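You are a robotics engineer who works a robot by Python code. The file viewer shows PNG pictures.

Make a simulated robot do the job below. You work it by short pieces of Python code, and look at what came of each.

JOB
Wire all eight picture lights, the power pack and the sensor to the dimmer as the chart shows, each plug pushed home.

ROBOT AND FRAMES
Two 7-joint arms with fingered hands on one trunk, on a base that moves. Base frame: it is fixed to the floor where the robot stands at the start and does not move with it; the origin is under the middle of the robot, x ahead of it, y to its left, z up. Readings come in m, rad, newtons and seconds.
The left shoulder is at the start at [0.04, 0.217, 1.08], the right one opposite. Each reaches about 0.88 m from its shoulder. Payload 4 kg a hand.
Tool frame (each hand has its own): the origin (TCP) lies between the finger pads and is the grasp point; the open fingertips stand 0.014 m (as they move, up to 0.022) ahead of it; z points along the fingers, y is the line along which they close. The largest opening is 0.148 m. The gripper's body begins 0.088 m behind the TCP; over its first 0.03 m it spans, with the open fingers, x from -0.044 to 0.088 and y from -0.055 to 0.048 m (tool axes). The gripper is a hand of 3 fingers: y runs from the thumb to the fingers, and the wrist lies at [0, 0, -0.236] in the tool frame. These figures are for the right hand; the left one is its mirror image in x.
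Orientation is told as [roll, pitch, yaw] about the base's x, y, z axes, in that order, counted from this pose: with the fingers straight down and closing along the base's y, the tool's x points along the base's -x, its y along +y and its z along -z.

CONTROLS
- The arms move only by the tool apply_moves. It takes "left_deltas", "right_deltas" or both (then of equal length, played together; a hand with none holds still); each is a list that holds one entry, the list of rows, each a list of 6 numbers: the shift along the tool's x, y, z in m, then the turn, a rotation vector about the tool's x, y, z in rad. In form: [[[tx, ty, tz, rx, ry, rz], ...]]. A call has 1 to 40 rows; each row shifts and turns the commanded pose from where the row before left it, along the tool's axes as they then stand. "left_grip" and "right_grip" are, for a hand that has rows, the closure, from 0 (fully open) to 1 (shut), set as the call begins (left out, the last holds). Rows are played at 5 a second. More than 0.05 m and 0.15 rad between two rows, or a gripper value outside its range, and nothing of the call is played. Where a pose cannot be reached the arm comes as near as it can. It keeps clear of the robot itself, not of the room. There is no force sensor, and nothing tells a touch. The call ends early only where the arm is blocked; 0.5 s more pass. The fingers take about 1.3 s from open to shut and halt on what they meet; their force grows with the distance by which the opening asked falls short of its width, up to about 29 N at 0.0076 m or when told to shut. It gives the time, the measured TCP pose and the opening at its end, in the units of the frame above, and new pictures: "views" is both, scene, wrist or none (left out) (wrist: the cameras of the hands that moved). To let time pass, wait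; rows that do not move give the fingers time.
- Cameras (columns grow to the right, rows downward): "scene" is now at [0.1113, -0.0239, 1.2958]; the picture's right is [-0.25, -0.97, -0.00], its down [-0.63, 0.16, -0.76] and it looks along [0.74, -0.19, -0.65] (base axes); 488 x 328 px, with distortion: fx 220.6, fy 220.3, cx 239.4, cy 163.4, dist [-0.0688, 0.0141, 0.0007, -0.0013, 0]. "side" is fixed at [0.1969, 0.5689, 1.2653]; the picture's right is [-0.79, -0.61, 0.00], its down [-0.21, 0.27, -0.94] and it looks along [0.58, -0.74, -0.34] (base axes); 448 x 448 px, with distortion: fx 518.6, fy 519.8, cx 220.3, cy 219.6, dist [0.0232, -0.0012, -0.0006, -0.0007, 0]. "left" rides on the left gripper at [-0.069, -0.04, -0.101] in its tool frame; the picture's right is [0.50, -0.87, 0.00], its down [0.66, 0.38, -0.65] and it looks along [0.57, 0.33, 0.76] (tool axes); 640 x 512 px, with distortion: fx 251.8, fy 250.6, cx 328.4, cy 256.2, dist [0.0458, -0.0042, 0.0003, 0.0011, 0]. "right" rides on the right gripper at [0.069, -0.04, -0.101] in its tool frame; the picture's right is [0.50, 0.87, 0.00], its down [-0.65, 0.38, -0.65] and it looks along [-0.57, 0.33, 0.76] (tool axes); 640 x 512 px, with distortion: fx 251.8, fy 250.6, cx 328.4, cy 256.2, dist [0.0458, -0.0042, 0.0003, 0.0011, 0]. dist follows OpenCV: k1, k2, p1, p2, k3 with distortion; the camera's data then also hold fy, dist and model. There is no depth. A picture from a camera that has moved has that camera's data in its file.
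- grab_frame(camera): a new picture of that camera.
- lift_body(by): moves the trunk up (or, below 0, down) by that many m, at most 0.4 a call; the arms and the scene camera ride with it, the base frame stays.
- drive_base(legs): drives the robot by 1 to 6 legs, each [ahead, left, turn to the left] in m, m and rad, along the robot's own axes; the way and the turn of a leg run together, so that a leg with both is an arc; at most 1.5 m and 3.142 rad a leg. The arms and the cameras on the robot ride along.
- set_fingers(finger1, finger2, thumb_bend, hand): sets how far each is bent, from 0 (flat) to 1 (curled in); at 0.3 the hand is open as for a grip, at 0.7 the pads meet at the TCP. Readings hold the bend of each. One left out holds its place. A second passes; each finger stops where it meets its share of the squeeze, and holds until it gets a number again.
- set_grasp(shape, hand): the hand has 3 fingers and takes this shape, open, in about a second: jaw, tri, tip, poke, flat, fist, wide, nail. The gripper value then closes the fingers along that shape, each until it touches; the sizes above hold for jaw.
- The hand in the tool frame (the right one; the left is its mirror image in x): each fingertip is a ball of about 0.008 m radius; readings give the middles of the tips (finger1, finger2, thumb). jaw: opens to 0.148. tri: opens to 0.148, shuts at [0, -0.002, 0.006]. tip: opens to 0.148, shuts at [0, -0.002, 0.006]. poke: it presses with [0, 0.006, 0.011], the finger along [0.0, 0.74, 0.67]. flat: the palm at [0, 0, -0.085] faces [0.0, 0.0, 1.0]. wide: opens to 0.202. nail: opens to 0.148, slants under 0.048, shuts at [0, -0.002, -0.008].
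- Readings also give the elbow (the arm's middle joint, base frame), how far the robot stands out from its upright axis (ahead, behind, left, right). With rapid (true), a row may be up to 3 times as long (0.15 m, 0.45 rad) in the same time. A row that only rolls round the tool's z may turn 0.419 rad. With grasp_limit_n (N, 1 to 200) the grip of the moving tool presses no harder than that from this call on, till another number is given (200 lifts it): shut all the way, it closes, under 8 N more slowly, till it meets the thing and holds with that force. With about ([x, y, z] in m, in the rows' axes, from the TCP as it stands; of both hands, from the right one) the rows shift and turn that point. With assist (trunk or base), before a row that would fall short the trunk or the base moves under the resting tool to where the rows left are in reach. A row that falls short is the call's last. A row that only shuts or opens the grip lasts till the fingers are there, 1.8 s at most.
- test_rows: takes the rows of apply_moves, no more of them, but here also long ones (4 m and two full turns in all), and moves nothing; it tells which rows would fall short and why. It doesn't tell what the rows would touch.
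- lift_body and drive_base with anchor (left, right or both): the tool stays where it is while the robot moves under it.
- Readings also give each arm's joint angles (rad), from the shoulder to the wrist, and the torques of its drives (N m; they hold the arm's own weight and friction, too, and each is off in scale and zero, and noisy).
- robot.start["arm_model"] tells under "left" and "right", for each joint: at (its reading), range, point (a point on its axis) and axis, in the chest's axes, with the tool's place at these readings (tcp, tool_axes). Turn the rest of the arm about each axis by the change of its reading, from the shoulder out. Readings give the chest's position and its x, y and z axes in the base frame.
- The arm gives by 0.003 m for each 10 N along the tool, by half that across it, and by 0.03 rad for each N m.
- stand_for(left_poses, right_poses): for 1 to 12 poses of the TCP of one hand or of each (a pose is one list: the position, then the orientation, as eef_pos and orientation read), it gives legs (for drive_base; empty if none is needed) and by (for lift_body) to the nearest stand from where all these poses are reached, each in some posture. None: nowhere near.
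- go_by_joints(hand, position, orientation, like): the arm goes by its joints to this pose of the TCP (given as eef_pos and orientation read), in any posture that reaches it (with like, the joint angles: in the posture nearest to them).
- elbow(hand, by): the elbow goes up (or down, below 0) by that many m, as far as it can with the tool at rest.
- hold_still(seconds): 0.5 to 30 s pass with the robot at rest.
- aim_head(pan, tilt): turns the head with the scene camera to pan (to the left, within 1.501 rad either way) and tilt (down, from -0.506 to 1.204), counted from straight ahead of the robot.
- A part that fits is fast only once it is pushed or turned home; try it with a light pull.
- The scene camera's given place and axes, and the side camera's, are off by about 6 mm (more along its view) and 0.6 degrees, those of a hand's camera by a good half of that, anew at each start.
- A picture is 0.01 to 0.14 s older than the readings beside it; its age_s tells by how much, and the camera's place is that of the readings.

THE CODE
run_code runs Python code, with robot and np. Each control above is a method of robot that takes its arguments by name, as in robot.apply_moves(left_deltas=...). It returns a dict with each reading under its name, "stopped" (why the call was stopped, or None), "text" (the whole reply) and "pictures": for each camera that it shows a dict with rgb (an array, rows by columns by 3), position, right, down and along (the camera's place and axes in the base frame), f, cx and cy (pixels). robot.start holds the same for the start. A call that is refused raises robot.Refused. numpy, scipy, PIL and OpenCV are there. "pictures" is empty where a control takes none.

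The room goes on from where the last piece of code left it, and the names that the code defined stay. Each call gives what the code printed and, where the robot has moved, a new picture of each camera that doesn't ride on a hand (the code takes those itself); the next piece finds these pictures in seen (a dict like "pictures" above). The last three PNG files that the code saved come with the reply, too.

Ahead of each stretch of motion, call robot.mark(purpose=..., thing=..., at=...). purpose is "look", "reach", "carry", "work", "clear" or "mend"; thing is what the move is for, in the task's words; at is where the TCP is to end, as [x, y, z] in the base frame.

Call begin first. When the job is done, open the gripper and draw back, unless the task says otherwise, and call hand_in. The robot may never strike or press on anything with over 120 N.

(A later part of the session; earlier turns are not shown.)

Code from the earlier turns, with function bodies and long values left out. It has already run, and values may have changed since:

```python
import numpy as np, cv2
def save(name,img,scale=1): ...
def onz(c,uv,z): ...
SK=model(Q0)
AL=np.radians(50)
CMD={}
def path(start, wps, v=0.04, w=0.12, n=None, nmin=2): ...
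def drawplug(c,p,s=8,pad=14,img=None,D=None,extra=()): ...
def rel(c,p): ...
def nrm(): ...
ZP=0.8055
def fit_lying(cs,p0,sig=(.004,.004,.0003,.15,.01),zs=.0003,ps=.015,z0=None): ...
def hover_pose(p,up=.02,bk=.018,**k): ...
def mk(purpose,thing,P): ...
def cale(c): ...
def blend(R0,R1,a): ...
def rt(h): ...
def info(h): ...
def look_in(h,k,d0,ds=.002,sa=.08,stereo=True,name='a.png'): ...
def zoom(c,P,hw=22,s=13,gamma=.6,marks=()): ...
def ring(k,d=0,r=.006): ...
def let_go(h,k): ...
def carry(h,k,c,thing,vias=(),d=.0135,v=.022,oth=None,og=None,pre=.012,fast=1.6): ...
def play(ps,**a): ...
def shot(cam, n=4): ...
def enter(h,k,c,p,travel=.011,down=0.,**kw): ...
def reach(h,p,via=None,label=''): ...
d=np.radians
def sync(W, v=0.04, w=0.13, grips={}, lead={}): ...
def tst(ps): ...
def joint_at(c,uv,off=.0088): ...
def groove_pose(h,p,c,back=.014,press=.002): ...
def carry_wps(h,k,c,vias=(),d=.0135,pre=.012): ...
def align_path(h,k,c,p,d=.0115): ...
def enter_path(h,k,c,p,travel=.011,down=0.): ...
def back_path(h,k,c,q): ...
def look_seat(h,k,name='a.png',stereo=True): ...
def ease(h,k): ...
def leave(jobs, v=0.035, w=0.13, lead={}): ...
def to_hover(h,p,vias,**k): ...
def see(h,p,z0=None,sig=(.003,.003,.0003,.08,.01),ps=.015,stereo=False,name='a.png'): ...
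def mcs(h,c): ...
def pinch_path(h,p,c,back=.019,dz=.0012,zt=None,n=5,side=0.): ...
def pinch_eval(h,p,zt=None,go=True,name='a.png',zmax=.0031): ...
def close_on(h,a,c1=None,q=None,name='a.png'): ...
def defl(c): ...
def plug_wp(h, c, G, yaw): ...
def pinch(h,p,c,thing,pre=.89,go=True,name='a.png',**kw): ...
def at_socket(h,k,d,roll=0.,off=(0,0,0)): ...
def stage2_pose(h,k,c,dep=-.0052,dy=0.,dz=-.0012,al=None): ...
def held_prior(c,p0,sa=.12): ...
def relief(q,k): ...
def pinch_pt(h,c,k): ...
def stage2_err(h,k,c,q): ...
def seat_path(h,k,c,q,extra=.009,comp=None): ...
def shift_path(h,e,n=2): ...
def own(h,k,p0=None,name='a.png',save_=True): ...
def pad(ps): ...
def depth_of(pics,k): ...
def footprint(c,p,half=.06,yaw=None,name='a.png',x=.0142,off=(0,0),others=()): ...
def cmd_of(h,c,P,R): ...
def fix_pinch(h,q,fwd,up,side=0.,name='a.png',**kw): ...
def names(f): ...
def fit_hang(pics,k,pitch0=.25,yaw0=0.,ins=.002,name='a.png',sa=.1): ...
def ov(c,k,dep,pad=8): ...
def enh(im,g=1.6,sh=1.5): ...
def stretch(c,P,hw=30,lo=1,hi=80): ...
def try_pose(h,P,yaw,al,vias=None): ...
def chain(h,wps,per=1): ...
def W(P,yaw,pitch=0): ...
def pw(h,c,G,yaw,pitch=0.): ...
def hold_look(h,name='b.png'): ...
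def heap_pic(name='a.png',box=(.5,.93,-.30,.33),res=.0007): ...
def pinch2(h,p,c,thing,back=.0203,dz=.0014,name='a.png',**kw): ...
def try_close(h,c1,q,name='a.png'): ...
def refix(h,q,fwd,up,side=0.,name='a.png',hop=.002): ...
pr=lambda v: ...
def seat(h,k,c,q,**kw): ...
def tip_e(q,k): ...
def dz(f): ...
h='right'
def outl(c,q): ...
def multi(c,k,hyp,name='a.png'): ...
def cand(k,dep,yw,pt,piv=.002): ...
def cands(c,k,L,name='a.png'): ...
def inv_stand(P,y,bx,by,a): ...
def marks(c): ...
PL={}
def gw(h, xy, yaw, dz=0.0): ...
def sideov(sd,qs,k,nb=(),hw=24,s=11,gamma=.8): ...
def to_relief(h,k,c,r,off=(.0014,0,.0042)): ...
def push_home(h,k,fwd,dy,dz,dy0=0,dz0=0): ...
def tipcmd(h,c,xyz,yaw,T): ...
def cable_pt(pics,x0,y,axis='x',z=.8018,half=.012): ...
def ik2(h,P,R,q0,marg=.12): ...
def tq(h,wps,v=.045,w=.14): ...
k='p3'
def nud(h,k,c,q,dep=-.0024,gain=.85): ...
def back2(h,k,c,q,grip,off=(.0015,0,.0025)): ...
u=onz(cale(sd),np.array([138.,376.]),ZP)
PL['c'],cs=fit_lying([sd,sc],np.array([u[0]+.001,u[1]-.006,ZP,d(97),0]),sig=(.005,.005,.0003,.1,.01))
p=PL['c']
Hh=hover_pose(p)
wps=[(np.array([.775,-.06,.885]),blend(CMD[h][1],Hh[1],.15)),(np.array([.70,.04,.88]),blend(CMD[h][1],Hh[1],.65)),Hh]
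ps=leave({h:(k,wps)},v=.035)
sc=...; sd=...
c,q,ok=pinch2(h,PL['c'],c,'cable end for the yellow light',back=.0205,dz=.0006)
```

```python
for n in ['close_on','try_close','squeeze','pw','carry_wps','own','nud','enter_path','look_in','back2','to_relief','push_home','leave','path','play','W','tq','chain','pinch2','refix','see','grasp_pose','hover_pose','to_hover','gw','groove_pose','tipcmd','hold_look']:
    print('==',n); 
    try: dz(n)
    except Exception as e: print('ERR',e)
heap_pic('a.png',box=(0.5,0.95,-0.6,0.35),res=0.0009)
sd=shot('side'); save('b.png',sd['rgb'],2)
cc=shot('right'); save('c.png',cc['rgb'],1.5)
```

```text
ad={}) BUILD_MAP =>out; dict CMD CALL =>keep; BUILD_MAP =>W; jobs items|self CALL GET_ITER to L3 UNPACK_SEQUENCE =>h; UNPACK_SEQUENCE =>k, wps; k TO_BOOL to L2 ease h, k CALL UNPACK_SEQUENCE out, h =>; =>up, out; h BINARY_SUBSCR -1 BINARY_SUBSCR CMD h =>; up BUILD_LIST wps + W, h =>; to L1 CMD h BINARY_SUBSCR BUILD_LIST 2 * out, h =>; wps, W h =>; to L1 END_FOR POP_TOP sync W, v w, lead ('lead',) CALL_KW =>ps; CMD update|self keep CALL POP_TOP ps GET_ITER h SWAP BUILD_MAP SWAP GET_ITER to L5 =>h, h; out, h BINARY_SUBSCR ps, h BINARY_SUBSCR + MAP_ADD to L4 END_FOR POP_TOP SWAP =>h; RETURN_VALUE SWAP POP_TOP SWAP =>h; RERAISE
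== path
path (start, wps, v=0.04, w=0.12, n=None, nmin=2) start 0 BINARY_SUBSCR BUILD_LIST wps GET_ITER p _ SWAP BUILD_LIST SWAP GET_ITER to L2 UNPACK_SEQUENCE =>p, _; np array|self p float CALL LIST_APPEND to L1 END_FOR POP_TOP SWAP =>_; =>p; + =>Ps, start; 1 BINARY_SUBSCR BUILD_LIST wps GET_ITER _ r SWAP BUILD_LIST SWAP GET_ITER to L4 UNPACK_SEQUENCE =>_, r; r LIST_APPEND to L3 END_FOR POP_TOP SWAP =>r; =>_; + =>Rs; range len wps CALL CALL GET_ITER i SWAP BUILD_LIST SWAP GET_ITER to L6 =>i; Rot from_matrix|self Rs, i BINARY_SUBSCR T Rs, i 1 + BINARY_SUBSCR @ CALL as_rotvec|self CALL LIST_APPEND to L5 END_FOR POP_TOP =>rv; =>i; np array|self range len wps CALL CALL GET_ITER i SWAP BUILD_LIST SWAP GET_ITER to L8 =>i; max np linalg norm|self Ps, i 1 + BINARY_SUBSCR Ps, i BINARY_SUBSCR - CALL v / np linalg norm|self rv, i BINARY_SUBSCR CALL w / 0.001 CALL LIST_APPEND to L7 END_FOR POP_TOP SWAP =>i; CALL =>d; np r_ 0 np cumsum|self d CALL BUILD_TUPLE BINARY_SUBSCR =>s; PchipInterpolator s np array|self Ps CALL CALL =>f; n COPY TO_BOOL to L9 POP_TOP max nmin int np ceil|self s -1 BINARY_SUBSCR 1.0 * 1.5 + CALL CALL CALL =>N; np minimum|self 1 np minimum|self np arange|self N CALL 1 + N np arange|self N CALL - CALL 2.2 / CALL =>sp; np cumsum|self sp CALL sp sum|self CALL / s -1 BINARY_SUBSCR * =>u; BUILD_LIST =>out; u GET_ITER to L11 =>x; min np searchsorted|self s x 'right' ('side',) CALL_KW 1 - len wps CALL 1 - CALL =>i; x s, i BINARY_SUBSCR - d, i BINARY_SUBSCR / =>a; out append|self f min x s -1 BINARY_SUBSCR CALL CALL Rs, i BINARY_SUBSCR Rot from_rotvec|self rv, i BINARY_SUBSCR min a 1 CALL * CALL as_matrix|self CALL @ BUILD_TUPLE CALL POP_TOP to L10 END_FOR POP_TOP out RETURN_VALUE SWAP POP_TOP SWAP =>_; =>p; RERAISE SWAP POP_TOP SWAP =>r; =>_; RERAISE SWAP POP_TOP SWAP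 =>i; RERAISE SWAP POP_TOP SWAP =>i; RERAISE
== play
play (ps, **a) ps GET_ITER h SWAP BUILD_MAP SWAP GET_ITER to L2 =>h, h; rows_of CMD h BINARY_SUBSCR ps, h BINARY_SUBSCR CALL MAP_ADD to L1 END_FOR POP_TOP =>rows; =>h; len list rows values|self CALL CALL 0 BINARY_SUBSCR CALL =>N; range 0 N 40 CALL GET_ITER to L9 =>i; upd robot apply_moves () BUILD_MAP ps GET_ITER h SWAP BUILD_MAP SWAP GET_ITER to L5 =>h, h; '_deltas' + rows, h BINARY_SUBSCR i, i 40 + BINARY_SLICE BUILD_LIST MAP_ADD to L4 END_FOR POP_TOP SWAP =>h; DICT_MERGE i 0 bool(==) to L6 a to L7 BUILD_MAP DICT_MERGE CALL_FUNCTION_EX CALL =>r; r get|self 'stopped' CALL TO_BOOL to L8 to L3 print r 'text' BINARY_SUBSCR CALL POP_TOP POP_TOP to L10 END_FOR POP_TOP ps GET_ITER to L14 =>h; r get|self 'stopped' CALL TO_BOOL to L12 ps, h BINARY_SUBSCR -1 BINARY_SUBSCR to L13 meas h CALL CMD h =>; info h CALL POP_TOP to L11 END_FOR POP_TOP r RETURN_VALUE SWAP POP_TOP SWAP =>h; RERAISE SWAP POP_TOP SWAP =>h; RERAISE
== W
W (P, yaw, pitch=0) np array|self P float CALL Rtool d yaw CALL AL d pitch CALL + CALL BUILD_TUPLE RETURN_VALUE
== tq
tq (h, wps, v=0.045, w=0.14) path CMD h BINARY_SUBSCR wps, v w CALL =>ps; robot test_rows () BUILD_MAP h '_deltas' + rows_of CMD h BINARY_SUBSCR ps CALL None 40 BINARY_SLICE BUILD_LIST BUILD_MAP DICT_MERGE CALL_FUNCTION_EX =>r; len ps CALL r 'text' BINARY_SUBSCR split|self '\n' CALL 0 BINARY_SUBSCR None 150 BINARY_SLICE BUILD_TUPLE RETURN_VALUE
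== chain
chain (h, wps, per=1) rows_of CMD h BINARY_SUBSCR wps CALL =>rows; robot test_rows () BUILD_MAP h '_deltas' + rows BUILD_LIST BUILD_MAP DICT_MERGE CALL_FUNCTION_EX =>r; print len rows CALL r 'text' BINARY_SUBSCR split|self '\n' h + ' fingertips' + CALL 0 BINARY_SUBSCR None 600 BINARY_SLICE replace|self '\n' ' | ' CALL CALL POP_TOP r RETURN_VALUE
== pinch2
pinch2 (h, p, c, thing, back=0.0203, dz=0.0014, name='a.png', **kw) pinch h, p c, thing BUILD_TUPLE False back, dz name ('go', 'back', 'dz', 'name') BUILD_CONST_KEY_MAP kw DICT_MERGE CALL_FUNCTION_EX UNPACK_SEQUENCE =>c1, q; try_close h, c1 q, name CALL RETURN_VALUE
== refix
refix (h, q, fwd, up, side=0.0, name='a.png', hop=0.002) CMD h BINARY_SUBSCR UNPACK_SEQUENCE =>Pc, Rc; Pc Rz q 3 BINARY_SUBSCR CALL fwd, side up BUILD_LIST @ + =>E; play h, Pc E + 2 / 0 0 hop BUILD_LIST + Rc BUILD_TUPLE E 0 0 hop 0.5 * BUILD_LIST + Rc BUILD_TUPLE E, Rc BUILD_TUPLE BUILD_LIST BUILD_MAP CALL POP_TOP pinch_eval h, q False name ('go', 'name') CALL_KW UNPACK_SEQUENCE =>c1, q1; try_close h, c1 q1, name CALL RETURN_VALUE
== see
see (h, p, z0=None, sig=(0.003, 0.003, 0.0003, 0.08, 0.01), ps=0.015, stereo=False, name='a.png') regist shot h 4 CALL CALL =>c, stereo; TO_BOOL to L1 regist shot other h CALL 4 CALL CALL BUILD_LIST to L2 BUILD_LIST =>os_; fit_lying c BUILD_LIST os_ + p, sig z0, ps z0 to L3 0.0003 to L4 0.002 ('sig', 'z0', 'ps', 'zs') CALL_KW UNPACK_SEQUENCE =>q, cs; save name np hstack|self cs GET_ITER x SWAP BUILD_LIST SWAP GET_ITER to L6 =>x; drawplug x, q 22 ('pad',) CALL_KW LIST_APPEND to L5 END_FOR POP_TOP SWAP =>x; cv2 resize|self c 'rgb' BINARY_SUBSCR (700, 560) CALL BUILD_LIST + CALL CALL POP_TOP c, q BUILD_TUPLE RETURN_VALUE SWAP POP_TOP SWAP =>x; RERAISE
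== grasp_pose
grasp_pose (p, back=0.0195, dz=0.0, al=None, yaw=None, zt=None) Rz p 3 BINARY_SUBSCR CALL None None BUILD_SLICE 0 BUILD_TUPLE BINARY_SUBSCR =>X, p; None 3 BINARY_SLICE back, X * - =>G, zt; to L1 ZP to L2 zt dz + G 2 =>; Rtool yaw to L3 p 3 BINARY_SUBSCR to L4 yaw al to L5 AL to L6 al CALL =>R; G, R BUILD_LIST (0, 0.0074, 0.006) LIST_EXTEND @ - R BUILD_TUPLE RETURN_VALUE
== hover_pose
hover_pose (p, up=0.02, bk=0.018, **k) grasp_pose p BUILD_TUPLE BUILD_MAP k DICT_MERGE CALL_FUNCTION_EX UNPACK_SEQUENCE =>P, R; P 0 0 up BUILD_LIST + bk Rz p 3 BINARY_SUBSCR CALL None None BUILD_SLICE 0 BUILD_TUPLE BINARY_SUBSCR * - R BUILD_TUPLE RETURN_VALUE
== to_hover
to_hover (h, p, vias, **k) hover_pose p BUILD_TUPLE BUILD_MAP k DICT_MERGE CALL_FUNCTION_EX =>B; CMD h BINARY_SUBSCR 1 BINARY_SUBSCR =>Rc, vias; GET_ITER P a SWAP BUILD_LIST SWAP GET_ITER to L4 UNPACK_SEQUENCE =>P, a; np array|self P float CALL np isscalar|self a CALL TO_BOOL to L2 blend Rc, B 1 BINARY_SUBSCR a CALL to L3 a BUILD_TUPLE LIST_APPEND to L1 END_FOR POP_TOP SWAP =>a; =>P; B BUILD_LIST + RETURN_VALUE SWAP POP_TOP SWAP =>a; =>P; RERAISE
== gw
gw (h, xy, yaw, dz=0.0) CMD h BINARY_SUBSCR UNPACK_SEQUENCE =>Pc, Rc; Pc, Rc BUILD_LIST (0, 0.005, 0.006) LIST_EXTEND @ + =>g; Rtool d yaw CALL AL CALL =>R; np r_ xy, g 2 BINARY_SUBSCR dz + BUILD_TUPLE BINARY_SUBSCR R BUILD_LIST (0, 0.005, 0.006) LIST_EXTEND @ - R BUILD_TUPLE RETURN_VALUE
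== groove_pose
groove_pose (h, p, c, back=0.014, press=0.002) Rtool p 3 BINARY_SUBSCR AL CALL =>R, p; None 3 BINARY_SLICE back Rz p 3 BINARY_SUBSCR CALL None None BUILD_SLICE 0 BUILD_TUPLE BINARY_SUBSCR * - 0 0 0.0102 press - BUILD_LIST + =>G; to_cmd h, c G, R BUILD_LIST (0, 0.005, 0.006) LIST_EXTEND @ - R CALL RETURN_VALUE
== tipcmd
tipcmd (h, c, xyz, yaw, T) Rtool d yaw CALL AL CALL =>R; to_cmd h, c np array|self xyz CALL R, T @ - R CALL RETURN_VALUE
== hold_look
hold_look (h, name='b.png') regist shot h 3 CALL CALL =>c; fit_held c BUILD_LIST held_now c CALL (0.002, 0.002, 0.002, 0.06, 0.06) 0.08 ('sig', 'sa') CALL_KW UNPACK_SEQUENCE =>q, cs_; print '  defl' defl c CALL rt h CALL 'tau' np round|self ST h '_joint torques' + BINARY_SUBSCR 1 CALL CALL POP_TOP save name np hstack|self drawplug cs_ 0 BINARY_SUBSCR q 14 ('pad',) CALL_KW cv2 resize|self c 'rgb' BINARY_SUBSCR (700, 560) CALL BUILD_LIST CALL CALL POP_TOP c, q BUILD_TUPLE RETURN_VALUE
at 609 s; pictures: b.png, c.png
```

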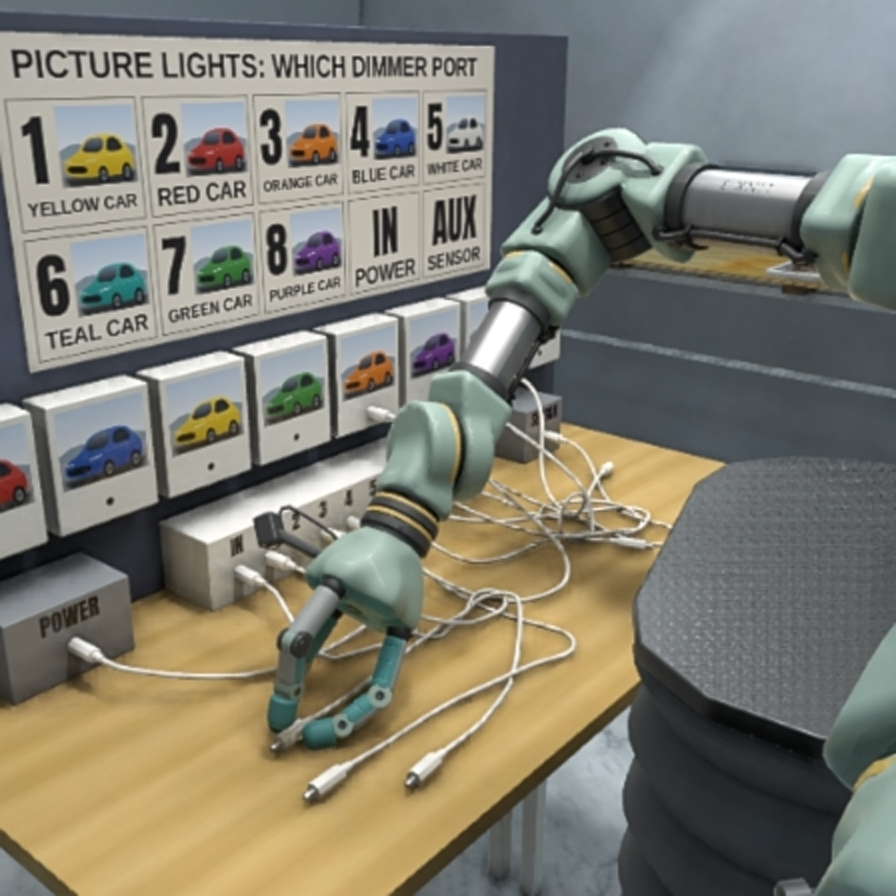

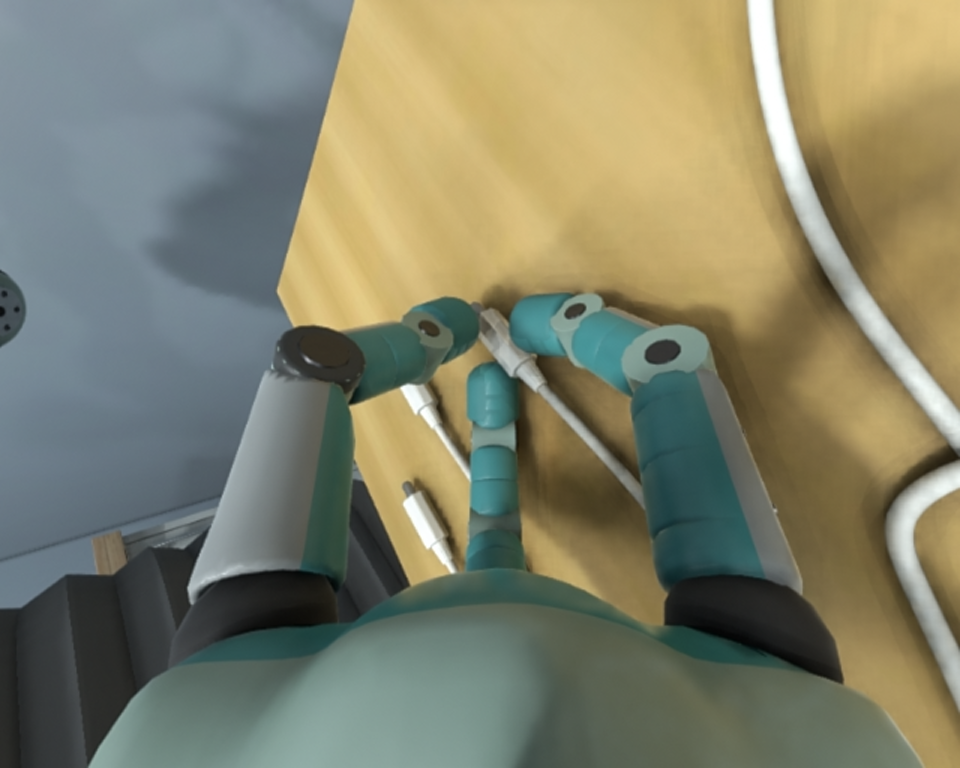

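```python
for n in ['close_on','try_close','squeeze','pw','carry_wps','own','nud','enter_path','look_in','back2','to_relief','push_home','heap_pic','multi','sideov']:
    print('==',n); 
    try: dz(n)
    except Exception as e: print('ERR',e)
```

```text
c BUILD_LIST at_socket h, k d CALL LIST_EXTEND INTRINSIC_LIST_TO_TUPLE CALL_FUNCTION_EX =>B; toolof c False CALL 0 BINARY_SUBSCR CMD h BINARY_SUBSCR 0 BINARY_SUBSCR - =>mc, B; 0 BINARY_SUBSCR mc + MC h BINARY_SUBSCR - B 1 BINARY_SUBSCR BUILD_TUPLE =>B; CMD h BINARY_SUBSCR UNPACK_SEQUENCE =>Pc, Rc; vias GET_ITER P a SWAP BUILD_LIST SWAP GET_ITER to L4 UNPACK_SEQUENCE =>P, a; np array|self P float CALL np isscalar|self a CALL TO_BOOL to L2 blend Rc, B 1 BINARY_SUBSCR a CALL to L3 a BUILD_TUPLE LIST_APPEND to L1 END_FOR POP_TOP SWAP =>a; =>P; B 0 BINARY_SUBSCR pre nrm CALL * - B 1 BINARY_SUBSCR BUILD_TUPLE B BUILD_LIST + RETURN_VALUE SWAP POP_TOP SWAP =>a; =>P; RERAISE
== own
own (h, k, p0=None, name='a.png', save_=True) shot h 5 CALL =>c; held_now c CALL =>pe; regist c, k pe ('k0', 'p') CALL_KW POP_TOP held_now c CALL =>pe; held_prior c, pe 0.05 CALL =>pr; masked_cam c, k CALL BUILD_LIST =>cs; search cs, pe (0.0015, 0.0015, 0.0015, 0.05, 0.05) pr CALL =>q; fit_edge cs, q pr (1.5, 1.2, 1.2) ('rngs',) CALL_KW =>q; print '  ' rel c, q CALL 'defl' defl c CALL CALL POP_TOP sock_err q, k CALL POP_TOP set_held h, c q CALL POP_TOP save name np hstack|self drawplug cs 0 BINARY_SUBSCR q 14 SK k BINARY_SUBSCR BUILD_LIST ('pad', 'extra') CALL_KW cv2 resize|self zoom c, q None 3 BINARY_SLICE 24 12 ring k 0 0.0036 CALL BUILD_LIST ('marks',) CALL_KW (560, 560) CALL BUILD_LIST CALL CALL POP_TOP c, q BUILD_TUPLE RETURN_VALUE
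== nud
nud (h, k, c, q, dep=-0.0024, gain=0.85) tip_e q, k CALL UNARY_NEGATIVE dep 0 0 BUILD_LIST + =>e; mcs h, c CALL B @ =>mc; e, gain * np clip|self mc MCB - -0.003 0.003 CALL 0.6 * + =>cmd; play h shift_path h, cmd 2 CALL BUILD_MAP CALL POP_TOP own h, k CALL UNPACK_SEQUENCE =>c, q; print '  tip' np round|self tip_e q, k CALL 1000.0 * 1 CALL 'm-c' np round|self mcs h, c CALL B @ 1000.0 * 1 CALL CALL POP_TOP c, q BUILD_TUPLE RETURN_VALUE
== enter_path
enter_path (h, k, c, p, travel=0.011, down=0.0) set_held h, c p CALL POP_TOP tip_err p, k CALL =>e; PD 'pin' BINARY_SUBSCR e 0 BINARY_SUBSCR - =>d0; np array|self ST h '_joint torques' + BINARY_SUBSCR CALL T0 h =>; to_cmd h, c BUILD_LIST at_socket h, k max d0 0.0006 - PD 'pin' BINARY_SUBSCR 0.0012 + CALL CALL LIST_EXTEND INTRINSIC_LIST_TO_TUPLE CALL_FUNCTION_EX UNPACK_SEQUENCE =>A, R; to_cmd h, c BUILD_LIST at_socket h, k PD 'pin' BINARY_SUBSCR CALL LIST_EXTEND INTRINSIC_LIST_TO_TUPLE CALL_FUNCTION_EX UNPACK_SEQUENCE =>Z, _; Z nrm CALL travel * + 0 0 down BUILD_LIST - =>E; A, R BUILD_TUPLE BUILD_LIST (0.06, 0.18, 0.36, 0.58, 0.8, 0.95, 1.0) GET_ITER a SWAP BUILD_LIST SWAP GET_ITER to L2 =>a, A; E, A - a * + np array|self 0 0 down UNARY_NEGATIVE BUILD_LIST CALL a, a a * - * - R BUILD_TUPLE LIST_APPEND to L1 END_FOR POP_TOP SWAP =>a; + RETURN_VALUE SWAP POP_TOP SWAP =>a; RERAISE
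== look_in
look_in (h, k, d0, ds=0.002, sa=0.08, stereo=True, name='a.png') USED add|self k CALL POP_TOP regist shot h 3 CALL CALL =>c, stereo; TO_BOOL to L1 regist shot other h CALL 3 CALL CALL BUILD_LIST to L2 BUILD_LIST =>os_; fit_in c BUILD_LIST os_ + k, d0 ds, sa name ('ds', 'sa', 'name') CALL_KW =>q; print '  defl' defl c CALL rel c, q CALL 'F' force h T0 h BINARY_SUBSCR CALL 'thumb gap %.1f' 1000.0 SK k BINARY_SUBSCR tipsw c CALL 2 BINARY_SUBSCR - nrm CALL @ 0.008 - * % CALL POP_TOP c, q os_ BUILD_TUPLE RETURN_VALUE
== back2
back2 (h, k, c, q, grip, off=(0.0015, 0, 0.0025)) back_path h, k c, q CALL =>ps; B np array|self off CALL @ =>o, ps; None 2 BINARY_SLICE zip ps 2 None BINARY_SLICE (0.25, 0.6, 0.88, 1.0) CALL GET_ITER P R a SWAP BUILD_LIST SWAP GET_ITER to L2 UNPACK_SEQUENCE UNPACK_SEQUENCE =>P, R; =>a, P; o, a * + R BUILD_TUPLE LIST_APPEND to L1 END_FOR POP_TOP SWAP =>a; =>R; =>P; + =>ps; play h, ps None 1 BINARY_SLICE BUILD_MAP CALL POP_TOP play h, ps 1 None BINARY_SLICE BUILD_MAP BUILD_TUPLE BUILD_MAP h '_grip' + grip BUILD_MAP DICT_MERGE CALL_FUNCTION_EX POP_TOP regist shot h 5 CALL CALL RETURN_VALUE SWAP POP_TOP SWAP =>a; =>R; =>P; RERAISE
== to_relief
to_relief (h, k, c, r, off=(0.0014, 0, 0.0042)) np array|self r CALL 0.001 * off + pinch_pt h, c k CALL - =>e; mcs h, c CALL B @ =>mc; e np clip|self mc -0.002 0.002 CALL 0.5 * + np sign|self e CALL np minimum|self np abs|self e CALL 0.001 CALL * 0.4 * + =>cmd; play h shift_path h, cmd 2 CALL BUILD_MAP CALL POP_TOP regist shot h 4 CALL CALL =>c; np array|self r CALL 0.001 * off + pinch_pt h, c k CALL - =>e; print '  left to go' np round|self e 1000.0 * 1 CALL CALL POP_TOP c, e BUILD_TUPLE RETURN_VALUE
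== push_home
push_home (h, k, fwd, dy, dz, dy0=0, dz0=0) mk 'work' k ' plug: push home' + SK k BINARY_SUBSCR 0.03 nrm CALL * - CALL POP_TOP CMD h BINARY_SUBSCR UNPACK_SEQUENCE =>Pc, Rc; np array|self ST h '_joint torques' + BINARY_SUBSCR CALL T0 h =>; abs dy0 CALL abs dz0 CALL + 1.5 bool(>) to L1 Pc B np array|self 0.3 dy0 0.6 * dz0 0.6 * BUILD_LIST CALL @ 0.001 * + Rc BUILD_TUPLE BUILD_LIST to L2 BUILD_LIST =>pre; play h, pre (0.07, 0.2, 0.4, 0.64, 0.86, 1.0) GET_ITER a SWAP BUILD_LIST SWAP GET_ITER to L4 =>a, Pc; B np array|self fwd, a * dy0, dy a * + dz0, dz a * + BUILD_LIST CALL @ 0.001 * + Rc BUILD_TUPLE LIST_APPEND to L3 END_FOR POP_TOP SWAP =>a; + BUILD_MAP CALL POP_TOP regist shot h 5 CALL CALL =>c; print 'F' force h T0 h BINARY_SUBSCR CALL CALL POP_TOP cands c, k ((-0.004, 0.0, 0.0), (-0.0015, 0.0, 0.0), (0, 0, 0)) CALL POP_TOP c RETURN_VALUE SWAP POP_TOP SWAP =>a; RERAISE
== heap_pic
heap_pic (name='a.png', box=(0.5, 0.93, -0.3, 0.33), res=0.0007) shot 'scene' 6 CALL =>sc; shot 'side' 6 CALL =>sd; save name np hstack|self sc, sd BUILD_TUPLE GET_ITER x SWAP BUILD_LIST SWAP GET_ITER to L2 =>x; topview cale x CALL ZP BUILD_LIST box LIST_EXTEND INTRINSIC_LIST_TO_TUPLE 'res' res BUILD_MAP CALL_FUNCTION_EX LIST_APPEND to L1 END_FOR POP_TOP SWAP =>x; CALL CALL POP_TOP sc, sd BUILD_TUPLE RETURN_VALUE SWAP POP_TOP SWAP =>x; RERAISE
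== multi
multi (c, k, hyp, name='a.png') hyp GET_ITER p0 y0 i0 SWAP BUILD_LIST SWAP GET_ITER to L2 UNPACK_SEQUENCE =>p0, y0; =>i0; fit_hang c BUILD_LIST k, p0 y0, i0 0.025 'c.png' ('pitch0', 'yaw0', 'ins', 'sa', 'name') CALL_KW LIST_APPEND to L1 END_FOR POP_TOP =>qs; =>y0; =>p0; =>i0; print qs GET_ITER x SWAP BUILD_LIST SWAP GET_ITER to L4 =>x; np round|self relief x, k CALL 1000.0 * 1 CALL tolist|self CALL LIST_APPEND to L3 END_FOR POP_TOP SWAP =>x; 'pinch' np round|self pinch_pt h c, k CALL 1000.0 * 1 CALL np round|self tipsw c CALL SK k BINARY_SUBSCR - B @ 1000.0 * 1 CALL tolist|self CALL 'm-c' np round|self mcs h c CALL B @ 1000.0 * 1 CALL defl c CALL rt h CALL CALL POP_TOP save name np hstack|self qs GET_ITER x SWAP BUILD_LIST SWAP GET_ITER to L6 =>x; cv2 resize|self drawplug cale c CALL x 10 6 ('s', 'pad') CALL_KW (520, 520) CALL LIST_APPEND to L5 END_FOR POP_TOP SWAP =>x; CALL CALL POP_TOP qs RETURN_VALUE SWAP POP_TOP SWAP =>i0; =>y0; =>p0; RERAISE SWAP POP_TOP SWAP =>x; RERAISE SWAP POP_TOP SWAP =>x; RERAISE
== sideov
sideov (sd, qs, k, nb=(), hw=24, s=11, gamma=0.8) BUILD_LIST =>out; qs GET_ITER EXTENDED_ARG to L8 =>x; BUILD_LIST =>mk_; cale sd CALL =>cc; zoom sd SK k BINARY_SUBSCR 0.02 nrm CALL * - hw, s gamma ('gamma',) CALL_KW =>im; proj cc SK k BINARY_SUBSCR 0.02 nrm CALL * - CALL =>u; np array|self int u 0 BINARY_SUBSCR CALL hw - 0.5 - int u 1 BINARY_SUBSCR CALL hw - 0.5 - BUILD_LIST CALL =>o; x (255, 0, 0) BUILD_TUPLE BUILD_LIST nb GET_ITER n SWAP BUILD_LIST SWAP GET_ITER to L3 =>n; np r_ SK n BINARY_SUBSCR Q0 3 BINARY_SUBSCR 0 BUILD_TUPLE BINARY_SUBSCR (0, 0, 255) BUILD_TUPLE LIST_APPEND to L2 END_FOR POP_TOP SWAP =>n; + GET_ITER to L7 UNPACK_SEQUENCE =>p; =>col; prims CALL GET_ITER to L6 =>P_; proj cc, p None 3 BINARY_SLICE P_ Rplug p 3 BINARY_SUBSCR p 4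 BINARY_SUBSCR CALL T @ + CALL o - s * =>v; cv2 polylines|self im cv2 convexHull|self np round|self v 16 * CALL astype|self np int32 CALL CALL BUILD_LIST True col 1 cv2 LINE_AA 4 CALL POP_TOP to L5 END_FOR POP_TOP to L4 END_FOR POP_TOP out append|self im CALL POP_TOP EXTENDED_ARG to L1 END_FOR POP_TOP np hstack|self out CALL RETURN_VALUE SWAP POP_TOP SWAP =>n; RERAISE
at 609 s; pictures: none, as the robot has not moved
```

```python
for n in ['close_on','try_close','squeeze','pw','save']:
    print('==',n); dz(n)
_=heap_pic('a.png',box=(0.5,0.93,-0.3,0.33),res=0.0007)
import os; print(os.getcwd(), os.listdir('.'))
print(q, AL)
```

```text
== close_on
close_on (h, a, c1=None, q=None, name='a.png') squeeze h CALL POP_TOP regist shot h 4 CALL CALL =>c2; fit_held c2 BUILD_LIST guess_held c2, a -0.003 CALL (0.0015, 0.0015, 0.0015, 0.04, 0.04) 0.04 ('sig', 'sa') CALL_KW UNPACK_SEQUENCE =>q2, cs2; print '  after squeeze: defl' defl c2 CALL CALL POP_TOP set_held h, c2 q2 CALL POP_TOP save name np hstack|self c1 TO_BOOL to L1 drawplug c1, q 14 ('pad',) CALL_KW BUILD_LIST to L2 BUILD_LIST drawplug cs2 0 BINARY_SUBSCR q2 14 ('pad',) CALL_KW BUILD_LIST + CALL 0.6 CALL POP_TOP c2, q2 BUILD_TUPLE RETURN_VALUE
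== try_close
try_close (h, c1, q, name='a.png') toolof c1 CALL UNPACK_SEQUENCE =>Pt, Rt; Pt, Rt SIDE h BINARY_SUBSCR 0.0074 0.006 BUILD_LIST @ + =>G; Rz q 3 BINARY_SUBSCR CALL None None BUILD_SLICE 0 BUILD_TUPLE BINARY_SUBSCR =>X, q; None 3 BINARY_SLICE G - X @ =>a, q; None 3 BINARY_SLICE G - Rz q 3 BINARY_SUBSCR CALL None None BUILD_SLICE 1 BUILD_TUPLE BINARY_SUBSCR @ =>sd_, G; 2 BINARY_SUBSCR q 2 BINARY_SUBSCR - =>zz; 0.0178 a SWAP COPY bool(<) to L1 0.0218 bool(<) to L5 to L2 POP_TOP to L5 abs sd_ CALL 0.002 bool(<) to L5 0.0001 zz SWAP COPY bool(<) to L3 0.0016 bool(<) to L5 to L4 POP_TOP to L5 close_on h, a name ('name',) CALL_KW UNPACK_SEQUENCE =>c2, q2; print '  ' rt h CALL CALL POP_TOP c2, q2 True BUILD_TUPLE RETURN_VALUE c1, q False BUILD_TUPLE RETURN_VALUE
== squeeze
squeeze (h, b=0.73) upd robot set_fingers|self b, b h ('finger1', 'finger2', 'hand') CALL_KW CALL =>r; print '   tips' np round|self 1000.0 np array|self ST h '_fingertips' + BINARY_SUBSCR CALL * 1 CALL tolist|self CALL CALL POP_TOP None
== pw
pw (h, c, G, yaw, pitch=0.0) Rplug d yaw CALL d pitch CALL CALL None None BUILD_SLICE 0 BUILD_TUPLE BINARY_SUBSCR =>X; to_cmd h, c BUILD_LIST tool_for h np array|self G CALL 0.02 X * + d yaw CALL d pitch CALL 0.0 CALL LIST_EXTEND INTRINSIC_LIST_TO_TUPLE CALL_FUNCTION_EX RETURN_VALUE
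== save
save (name, img, scale=1) scale 1 bool(!=) to L1 cv2 resize img None scale, scale cv2 INTER_CUBIC ('fx', 'fy', 'interpolation') CALL_KW =>img; Image fromarray img CALL save|self name CALL POP_TOP None
/workdir/runs/start0 ['now.json', '.link', 'a2.png', '.new', 'c45.png', 'a.png', '.mark', 'c.png', '.shown', 'b2.png', 'lib.py', 'c38.png', 'printed.txt', 'pics', 'b.png']
[0.6726 0.1498 0.8056 1.6582 0.0015] 0.8726646259971648
at 609 s; pictures: a.png
```

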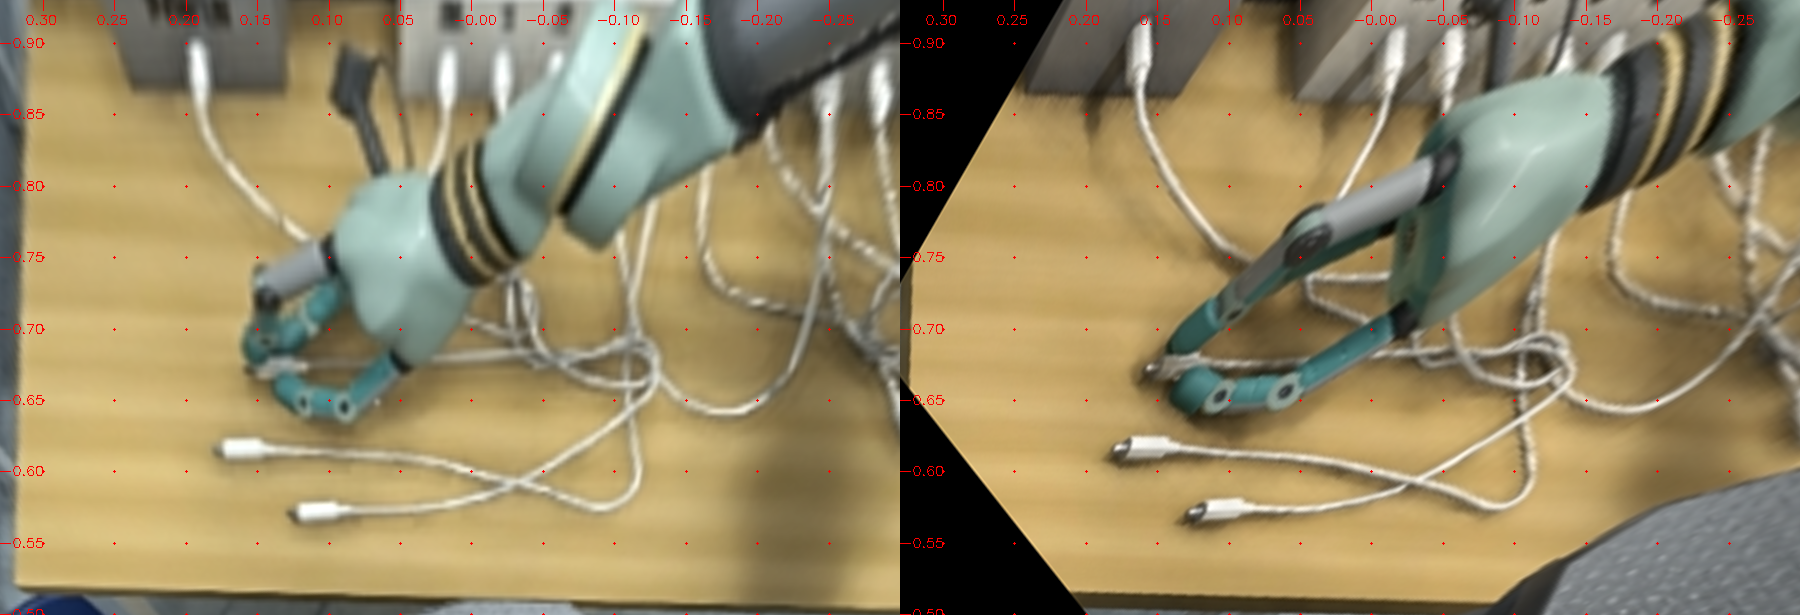

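```python
mk('reach','yellow light plug',CMD[h][0])
c,q=close_on(h,.0196)
print(rel(c,q), rt(h))
k='yellow'
vias=[pw(h,c,(.68,.12,.84),85,0),pw(h,c,(.74,.09,.90),50,8),pw(h,c,(.83,.045,.955),22,6),pw(h,c,(.858,.035,.985),12,0)]
wps=carry_wps(h,k,c,vias)
print(tq(h,wps))
ps=path(CMD[h],wps,.045,.14); print(len(ps))
```

```text
tips [[11.6, 2.4, 5.8], [-11.4, 2.5, 6.8], [0.2, -16.0, 6.2]]
   right  dropped [] e [0. 0. 0. 0. 0. 0.]
   edges [87] sd mm [0.3  0.32 0.45] deg [0.6 0.9]
front [0.6727 0.1538 0.8061] yaw 93.3 pitch 0.9 | ahead 19.3 side 0.4 up -3.3 | alpha 49.1 yaw-in-hand 0.6
  after squeeze: defl 4.3
ahead 19.3 side 0.4 up -3.3 | alpha 49.1 yaw-in-hand 0.6 r [11.2 11.1] t [3.7 3.5] z [5.8 6.8]
(14, 'every row is in reach')
14
at 610 s; pictures: scene, side, a.png
```

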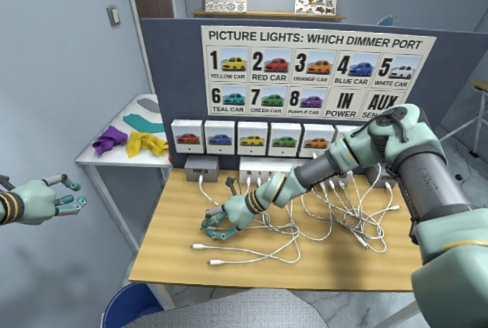

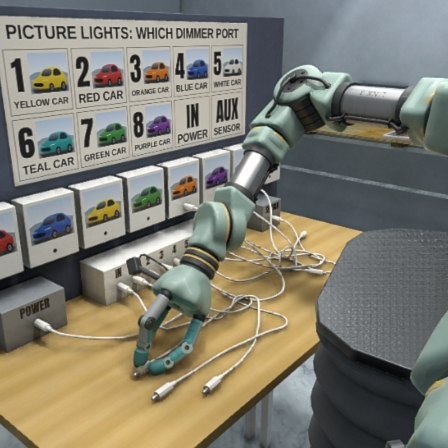

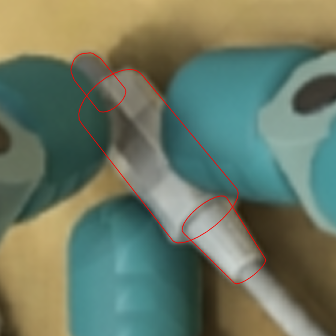

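```python
mk('carry','yellow light plug',wps[-1][0])
play({h:ps})
c,q=own(h,k)
print('tip',np.round(tip_e(q,k)*1e3,1),rt(h))
```

```text
right t=613.6 m-c [ 1.5 -1.5  0.7] q [ 1.66  0.6  -1.91  1.9   1.15 -1.64 -0.84]
   right blue,yellow dropped [] e [ 0.2  0.1 -0.7 -0.7 -0.1 -0.4]
   edges [80] sd mm [0.38 0.31 0.53] deg [0.7 1.1]
   ahead 20.1 side 0.5 up -4.3 | alpha 48.3 yaw-in-hand 0.9 defl 3.8
   front vs yellow: depth -13.2 side 0.5 up -2.8 | tip side 0.5 up -2.7 | yaw -0.1 pitch 0.9
tip [-3.7  0.5 -2.7] r [11.9 12.1] t [1.6 2.7] z [5.9 6.7]
at 614 s; pictures: scene, side, a.png
```

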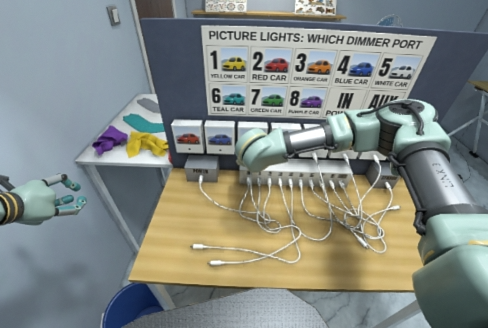

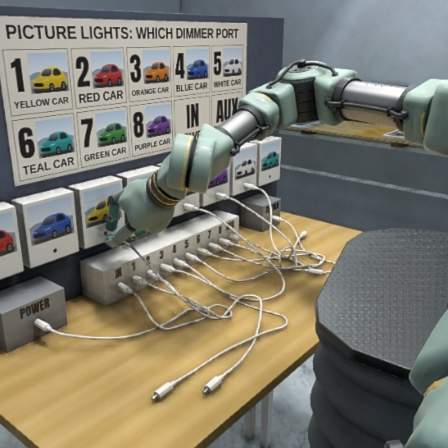

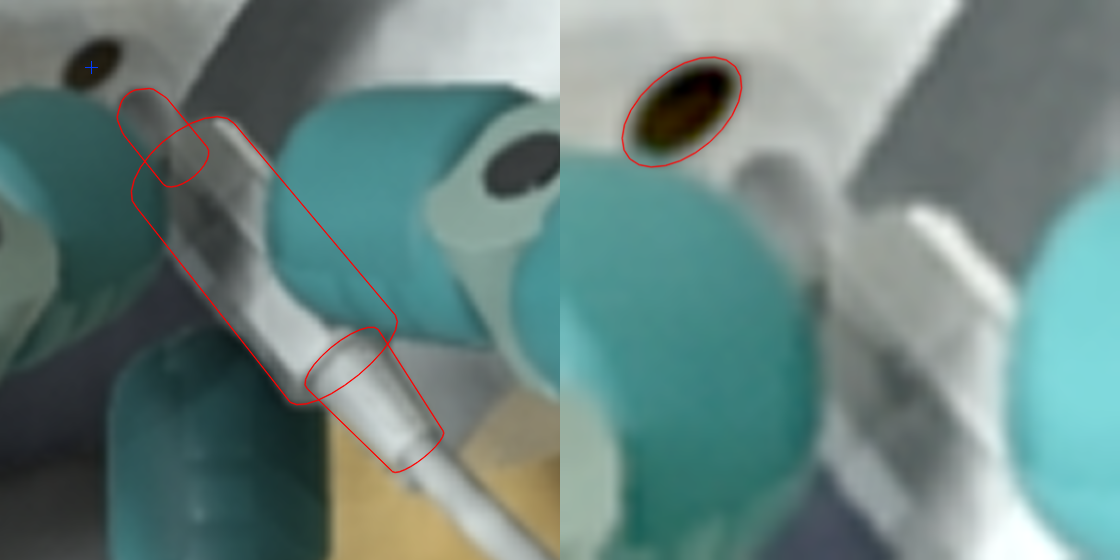

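```python
mk('work','yellow light plug',SK[k]-0.03*nrm())
c,q=nud(h,k,c,q,gain=1.)
e=tip_e(q,k)*1e3
if abs(e[1])<0.9 and abs(e[2])<0.9:
    play({h:enter_path(h,k,c,q,travel=.0095)})
    c,q,_=look_in(h,k,-.005,stereo=False,name='b.png')
    print(rt(h))
```

```text
right t=614.5 m-c [ 1.1 -1.8  0.2] q [ 1.66  0.6  -1.91  1.9   1.15 -1.63 -0.86]
   right blue,yellow dropped [] e [-0.2  0.4 -1.1 -1.4 -0.2 -1.2]
   edges [74] sd mm [0.37 0.41 0.75] deg [1.1 1.9]
   ahead 20.0 side 0.5 up -4.4 | alpha 49.3 yaw-in-hand 0.2 defl 3.8
   front vs yellow: depth -10.9 side 0.6 up -1.2 | tip side 0.7 up -1.3 | yaw 0.7 pitch -0.1
  tip [-1.4  0.7 -1.3] m-c [ 1.5 -0.4 -2. ]
at 614 s; pictures: scene, side, a.png
```

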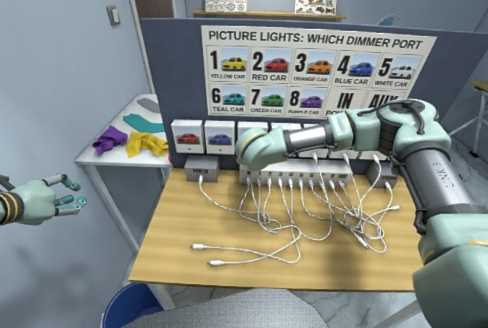

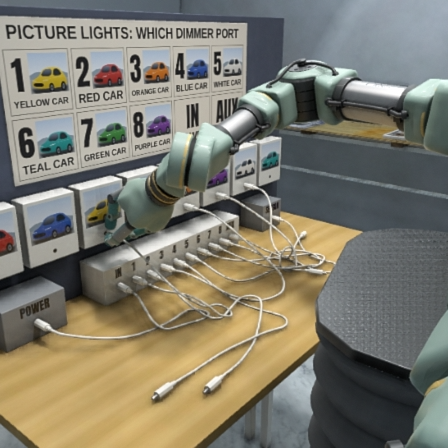

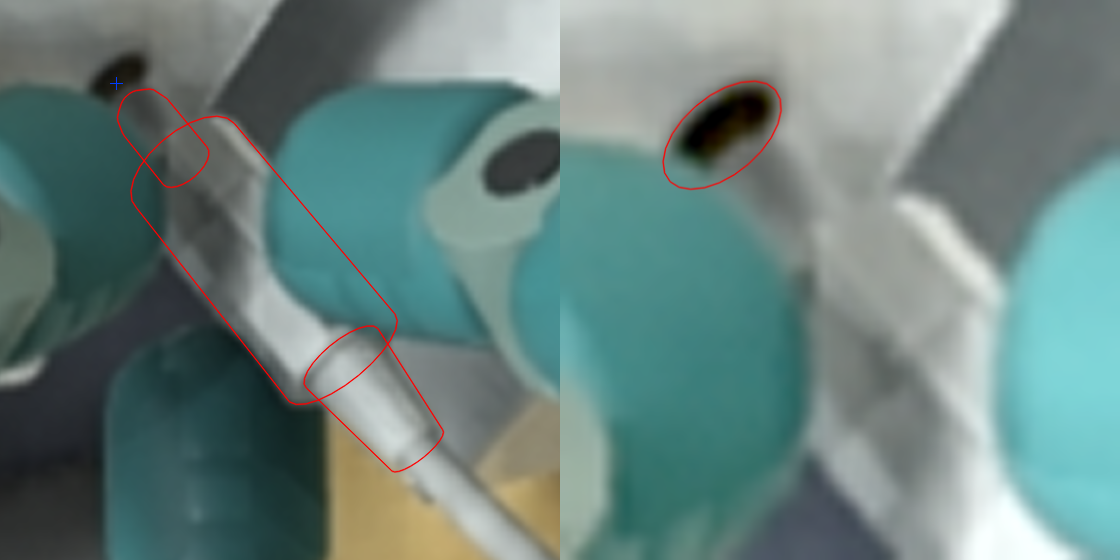

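```python
c,q=nud(h,k,c,q,dep=-.0016,gain=1.)
e=tip_e(q,k)*1e3
if abs(e[1])<1.0 and abs(e[2])<1.0:
    play({h:enter_path(h,k,c,q,travel=.0095)})
    c,q,_=look_in(h,k,-.005,stereo=False,name='b.png')
    print(rt(h))
```

```text
right t=615.8 m-c [ 1.1 -1.7  0.3] q [ 1.66  0.6  -1.91  1.9   1.15 -1.63 -0.86]
   right blue,yellow dropped [] e [-0.5 -0.6  0.2  0.8  0.2 -0.6]
   edges [68] sd mm [0.37 0.42 0.77] deg [1.1 1.9]
   ahead 20.1 side 0.5 up -4.4 | alpha 49.7 yaw-in-hand 0.0 defl 3.8
   front vs yellow: depth -11.0 side -0.4 up -0.7 | tip side -0.3 up -0.8 | yaw 0.9 pitch -0.3
  tip [-1.5 -0.3 -0.8] m-c [-0.9 -0.4 -0.8]
  right t=617.6 m-c [-2.4 -0.3  1. ] q [ 1.66  0.58 -1.91  1.85  1.16 -1.63 -0.87]
   right blue dropped [] e [-0.1  0.6 -0.2 -0.8 -0.2 -0.2]
   edges [70] sd mm [0.6  0.32 0.5 ] deg [2.  3.3]
   front vs yellow: depth -6.0 side -0.0 up -0.1 | tip side -0.1 up 0.1 | yaw -0.5 pitch 1.3
  defl 1.4 ahead 18.1 side 0.8 up -2.9 | alpha 48.2 yaw-in-hand 0.5 F 6.4 thumb gap 2.4
r [12.3 11.9] t [-0.4  0.3] z [7.  6.9]
at 618 s; pictures: scene, side, a.png, b.png
```

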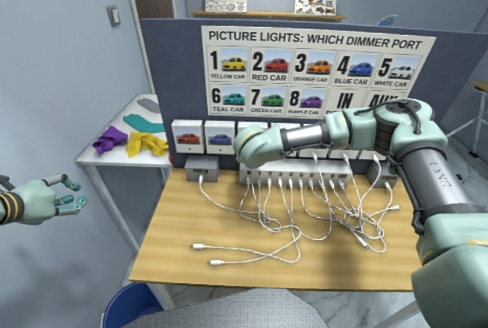

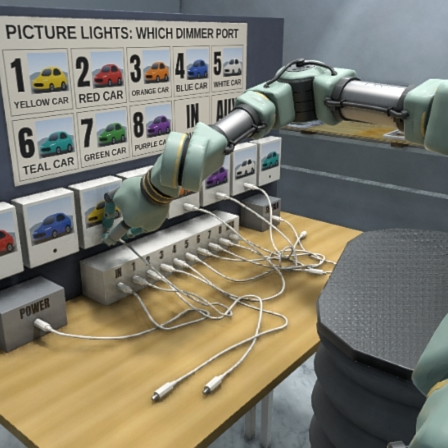

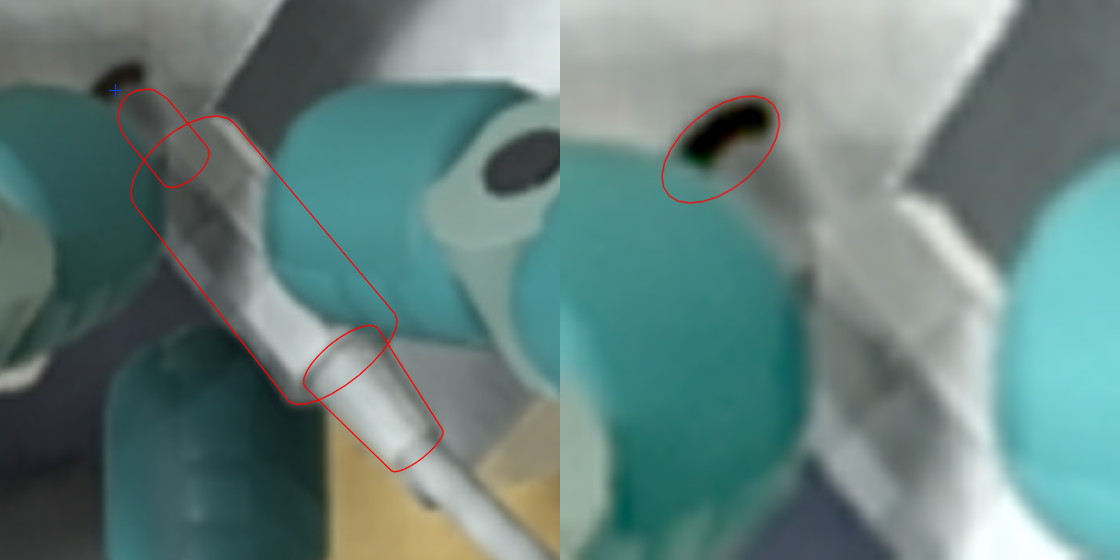

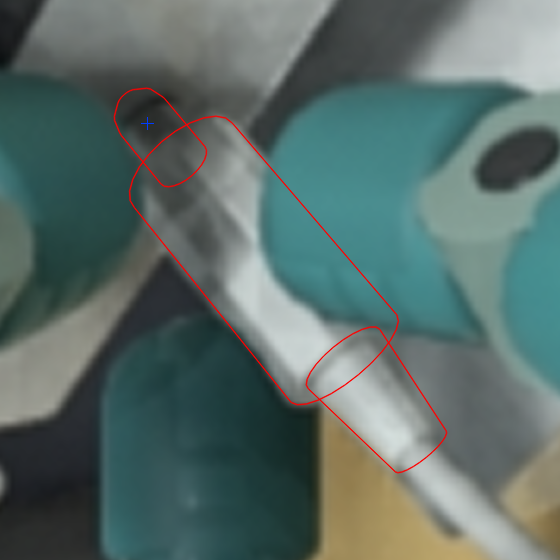

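```python
play({h:shift_path(h,np.array([.0014,0,0.0]),2)})
c,q,_=look_in(h,k,-.0055,stereo=False,name='b.png')
print(rt(h))
```

```text
right t=618.2 m-c [-2.7  0.4  0.2] q [ 1.66  0.58 -1.91  1.85  1.16 -1.62 -0.87]
   right blue dropped [] e [-0.5 -0.  -0.1  0.  -0.7  0.1]
   edges [71] sd mm [0.56 0.31 0.49] deg [2.1 3.4]
   front vs yellow: depth -5.8 side 0.2 up -0.2 | tip side 0.0 up 0.1 | yaw -1.2 pitch 2.1
  defl 1.1 ahead 17.1 side 0.8 up -3.4 | alpha 47.3 yaw-in-hand 1.2 F 6.9 thumb gap 1.2
r [12.3 11.9] t [-0.4  0.3] z [7.  6.9]
at 618 s; pictures: scene, side, b.png
```

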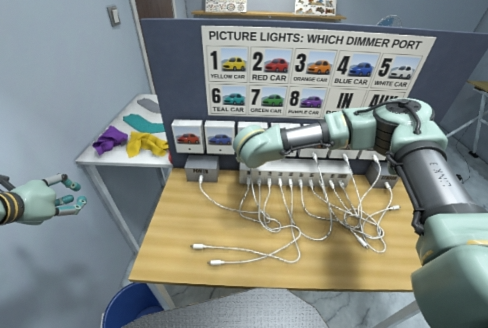

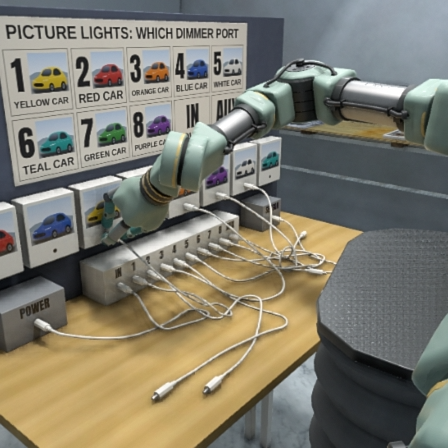

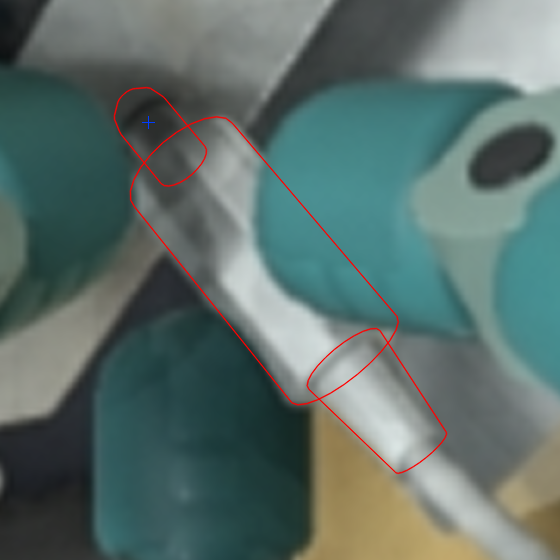

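```python
c=back2(h,k,c,q,grip=.868)
qs=multi(c,k,[(0.06,0,.004),(0.15,0,.003),(0.3,0,.002)])
sd=shot('side',6)
save('b.png',sideov(sd,qs,k))
```

```text
right t=619.0 m-c [ 2.1 -0.1  0. ] q [ 1.66  0.59 -1.91  1.86  1.15 -1.64 -0.86]
  right t=621.1 m-c [ 1.  -1.9  1.6] q [ 1.65  0.59 -1.92  1.91  1.15 -1.68 -0.8 ]
   right blue dropped [] e [-0.6 -0.2 -0.2  0.2 -0.8  0.2]
   edges [83] sd mm [0.37 0.24 0.42] deg [0.8 1.2]
   front vs yellow: depth -5.4 side -0.3 up -0.5 | tip side -0.3 up -0.0 | yaw -0.0 pitch 2.9
   edges [86] sd mm [0.36 0.24 0.42] deg [0.8 1.2]
   front vs yellow: depth -5.0 side -0.1 up -0.7 | tip side -0.5 up 0.3 | yaw -2.1 pitch 6.4
   edges [43] sd mm [0.62 0.27 0.46] deg [0.9 1.2]
   front vs yellow: depth -7.5 side 0.7 up -1.9 | tip side 0.5 up 0.8 | yaw -1.6 pitch 16.4
[[-38.4, -0.3, -2.2], [-37.8, 1.1, -4.4], [-39.2, 1.6, -11.2]] pinch [-36.2  -0.6   1.7] [[-39.4, -15.3, -4.7], [-39.7, 14.3, -3.9], [-22.8, -0.3, 16.6]] m-c [ 0.2 -0.6 -1.3] 0.9 r [17.6 16.9] t [-0.3 -0.3] z [6.7 5.9]
at 621 s; pictures: scene, side, c.png, a.png, b.png
```

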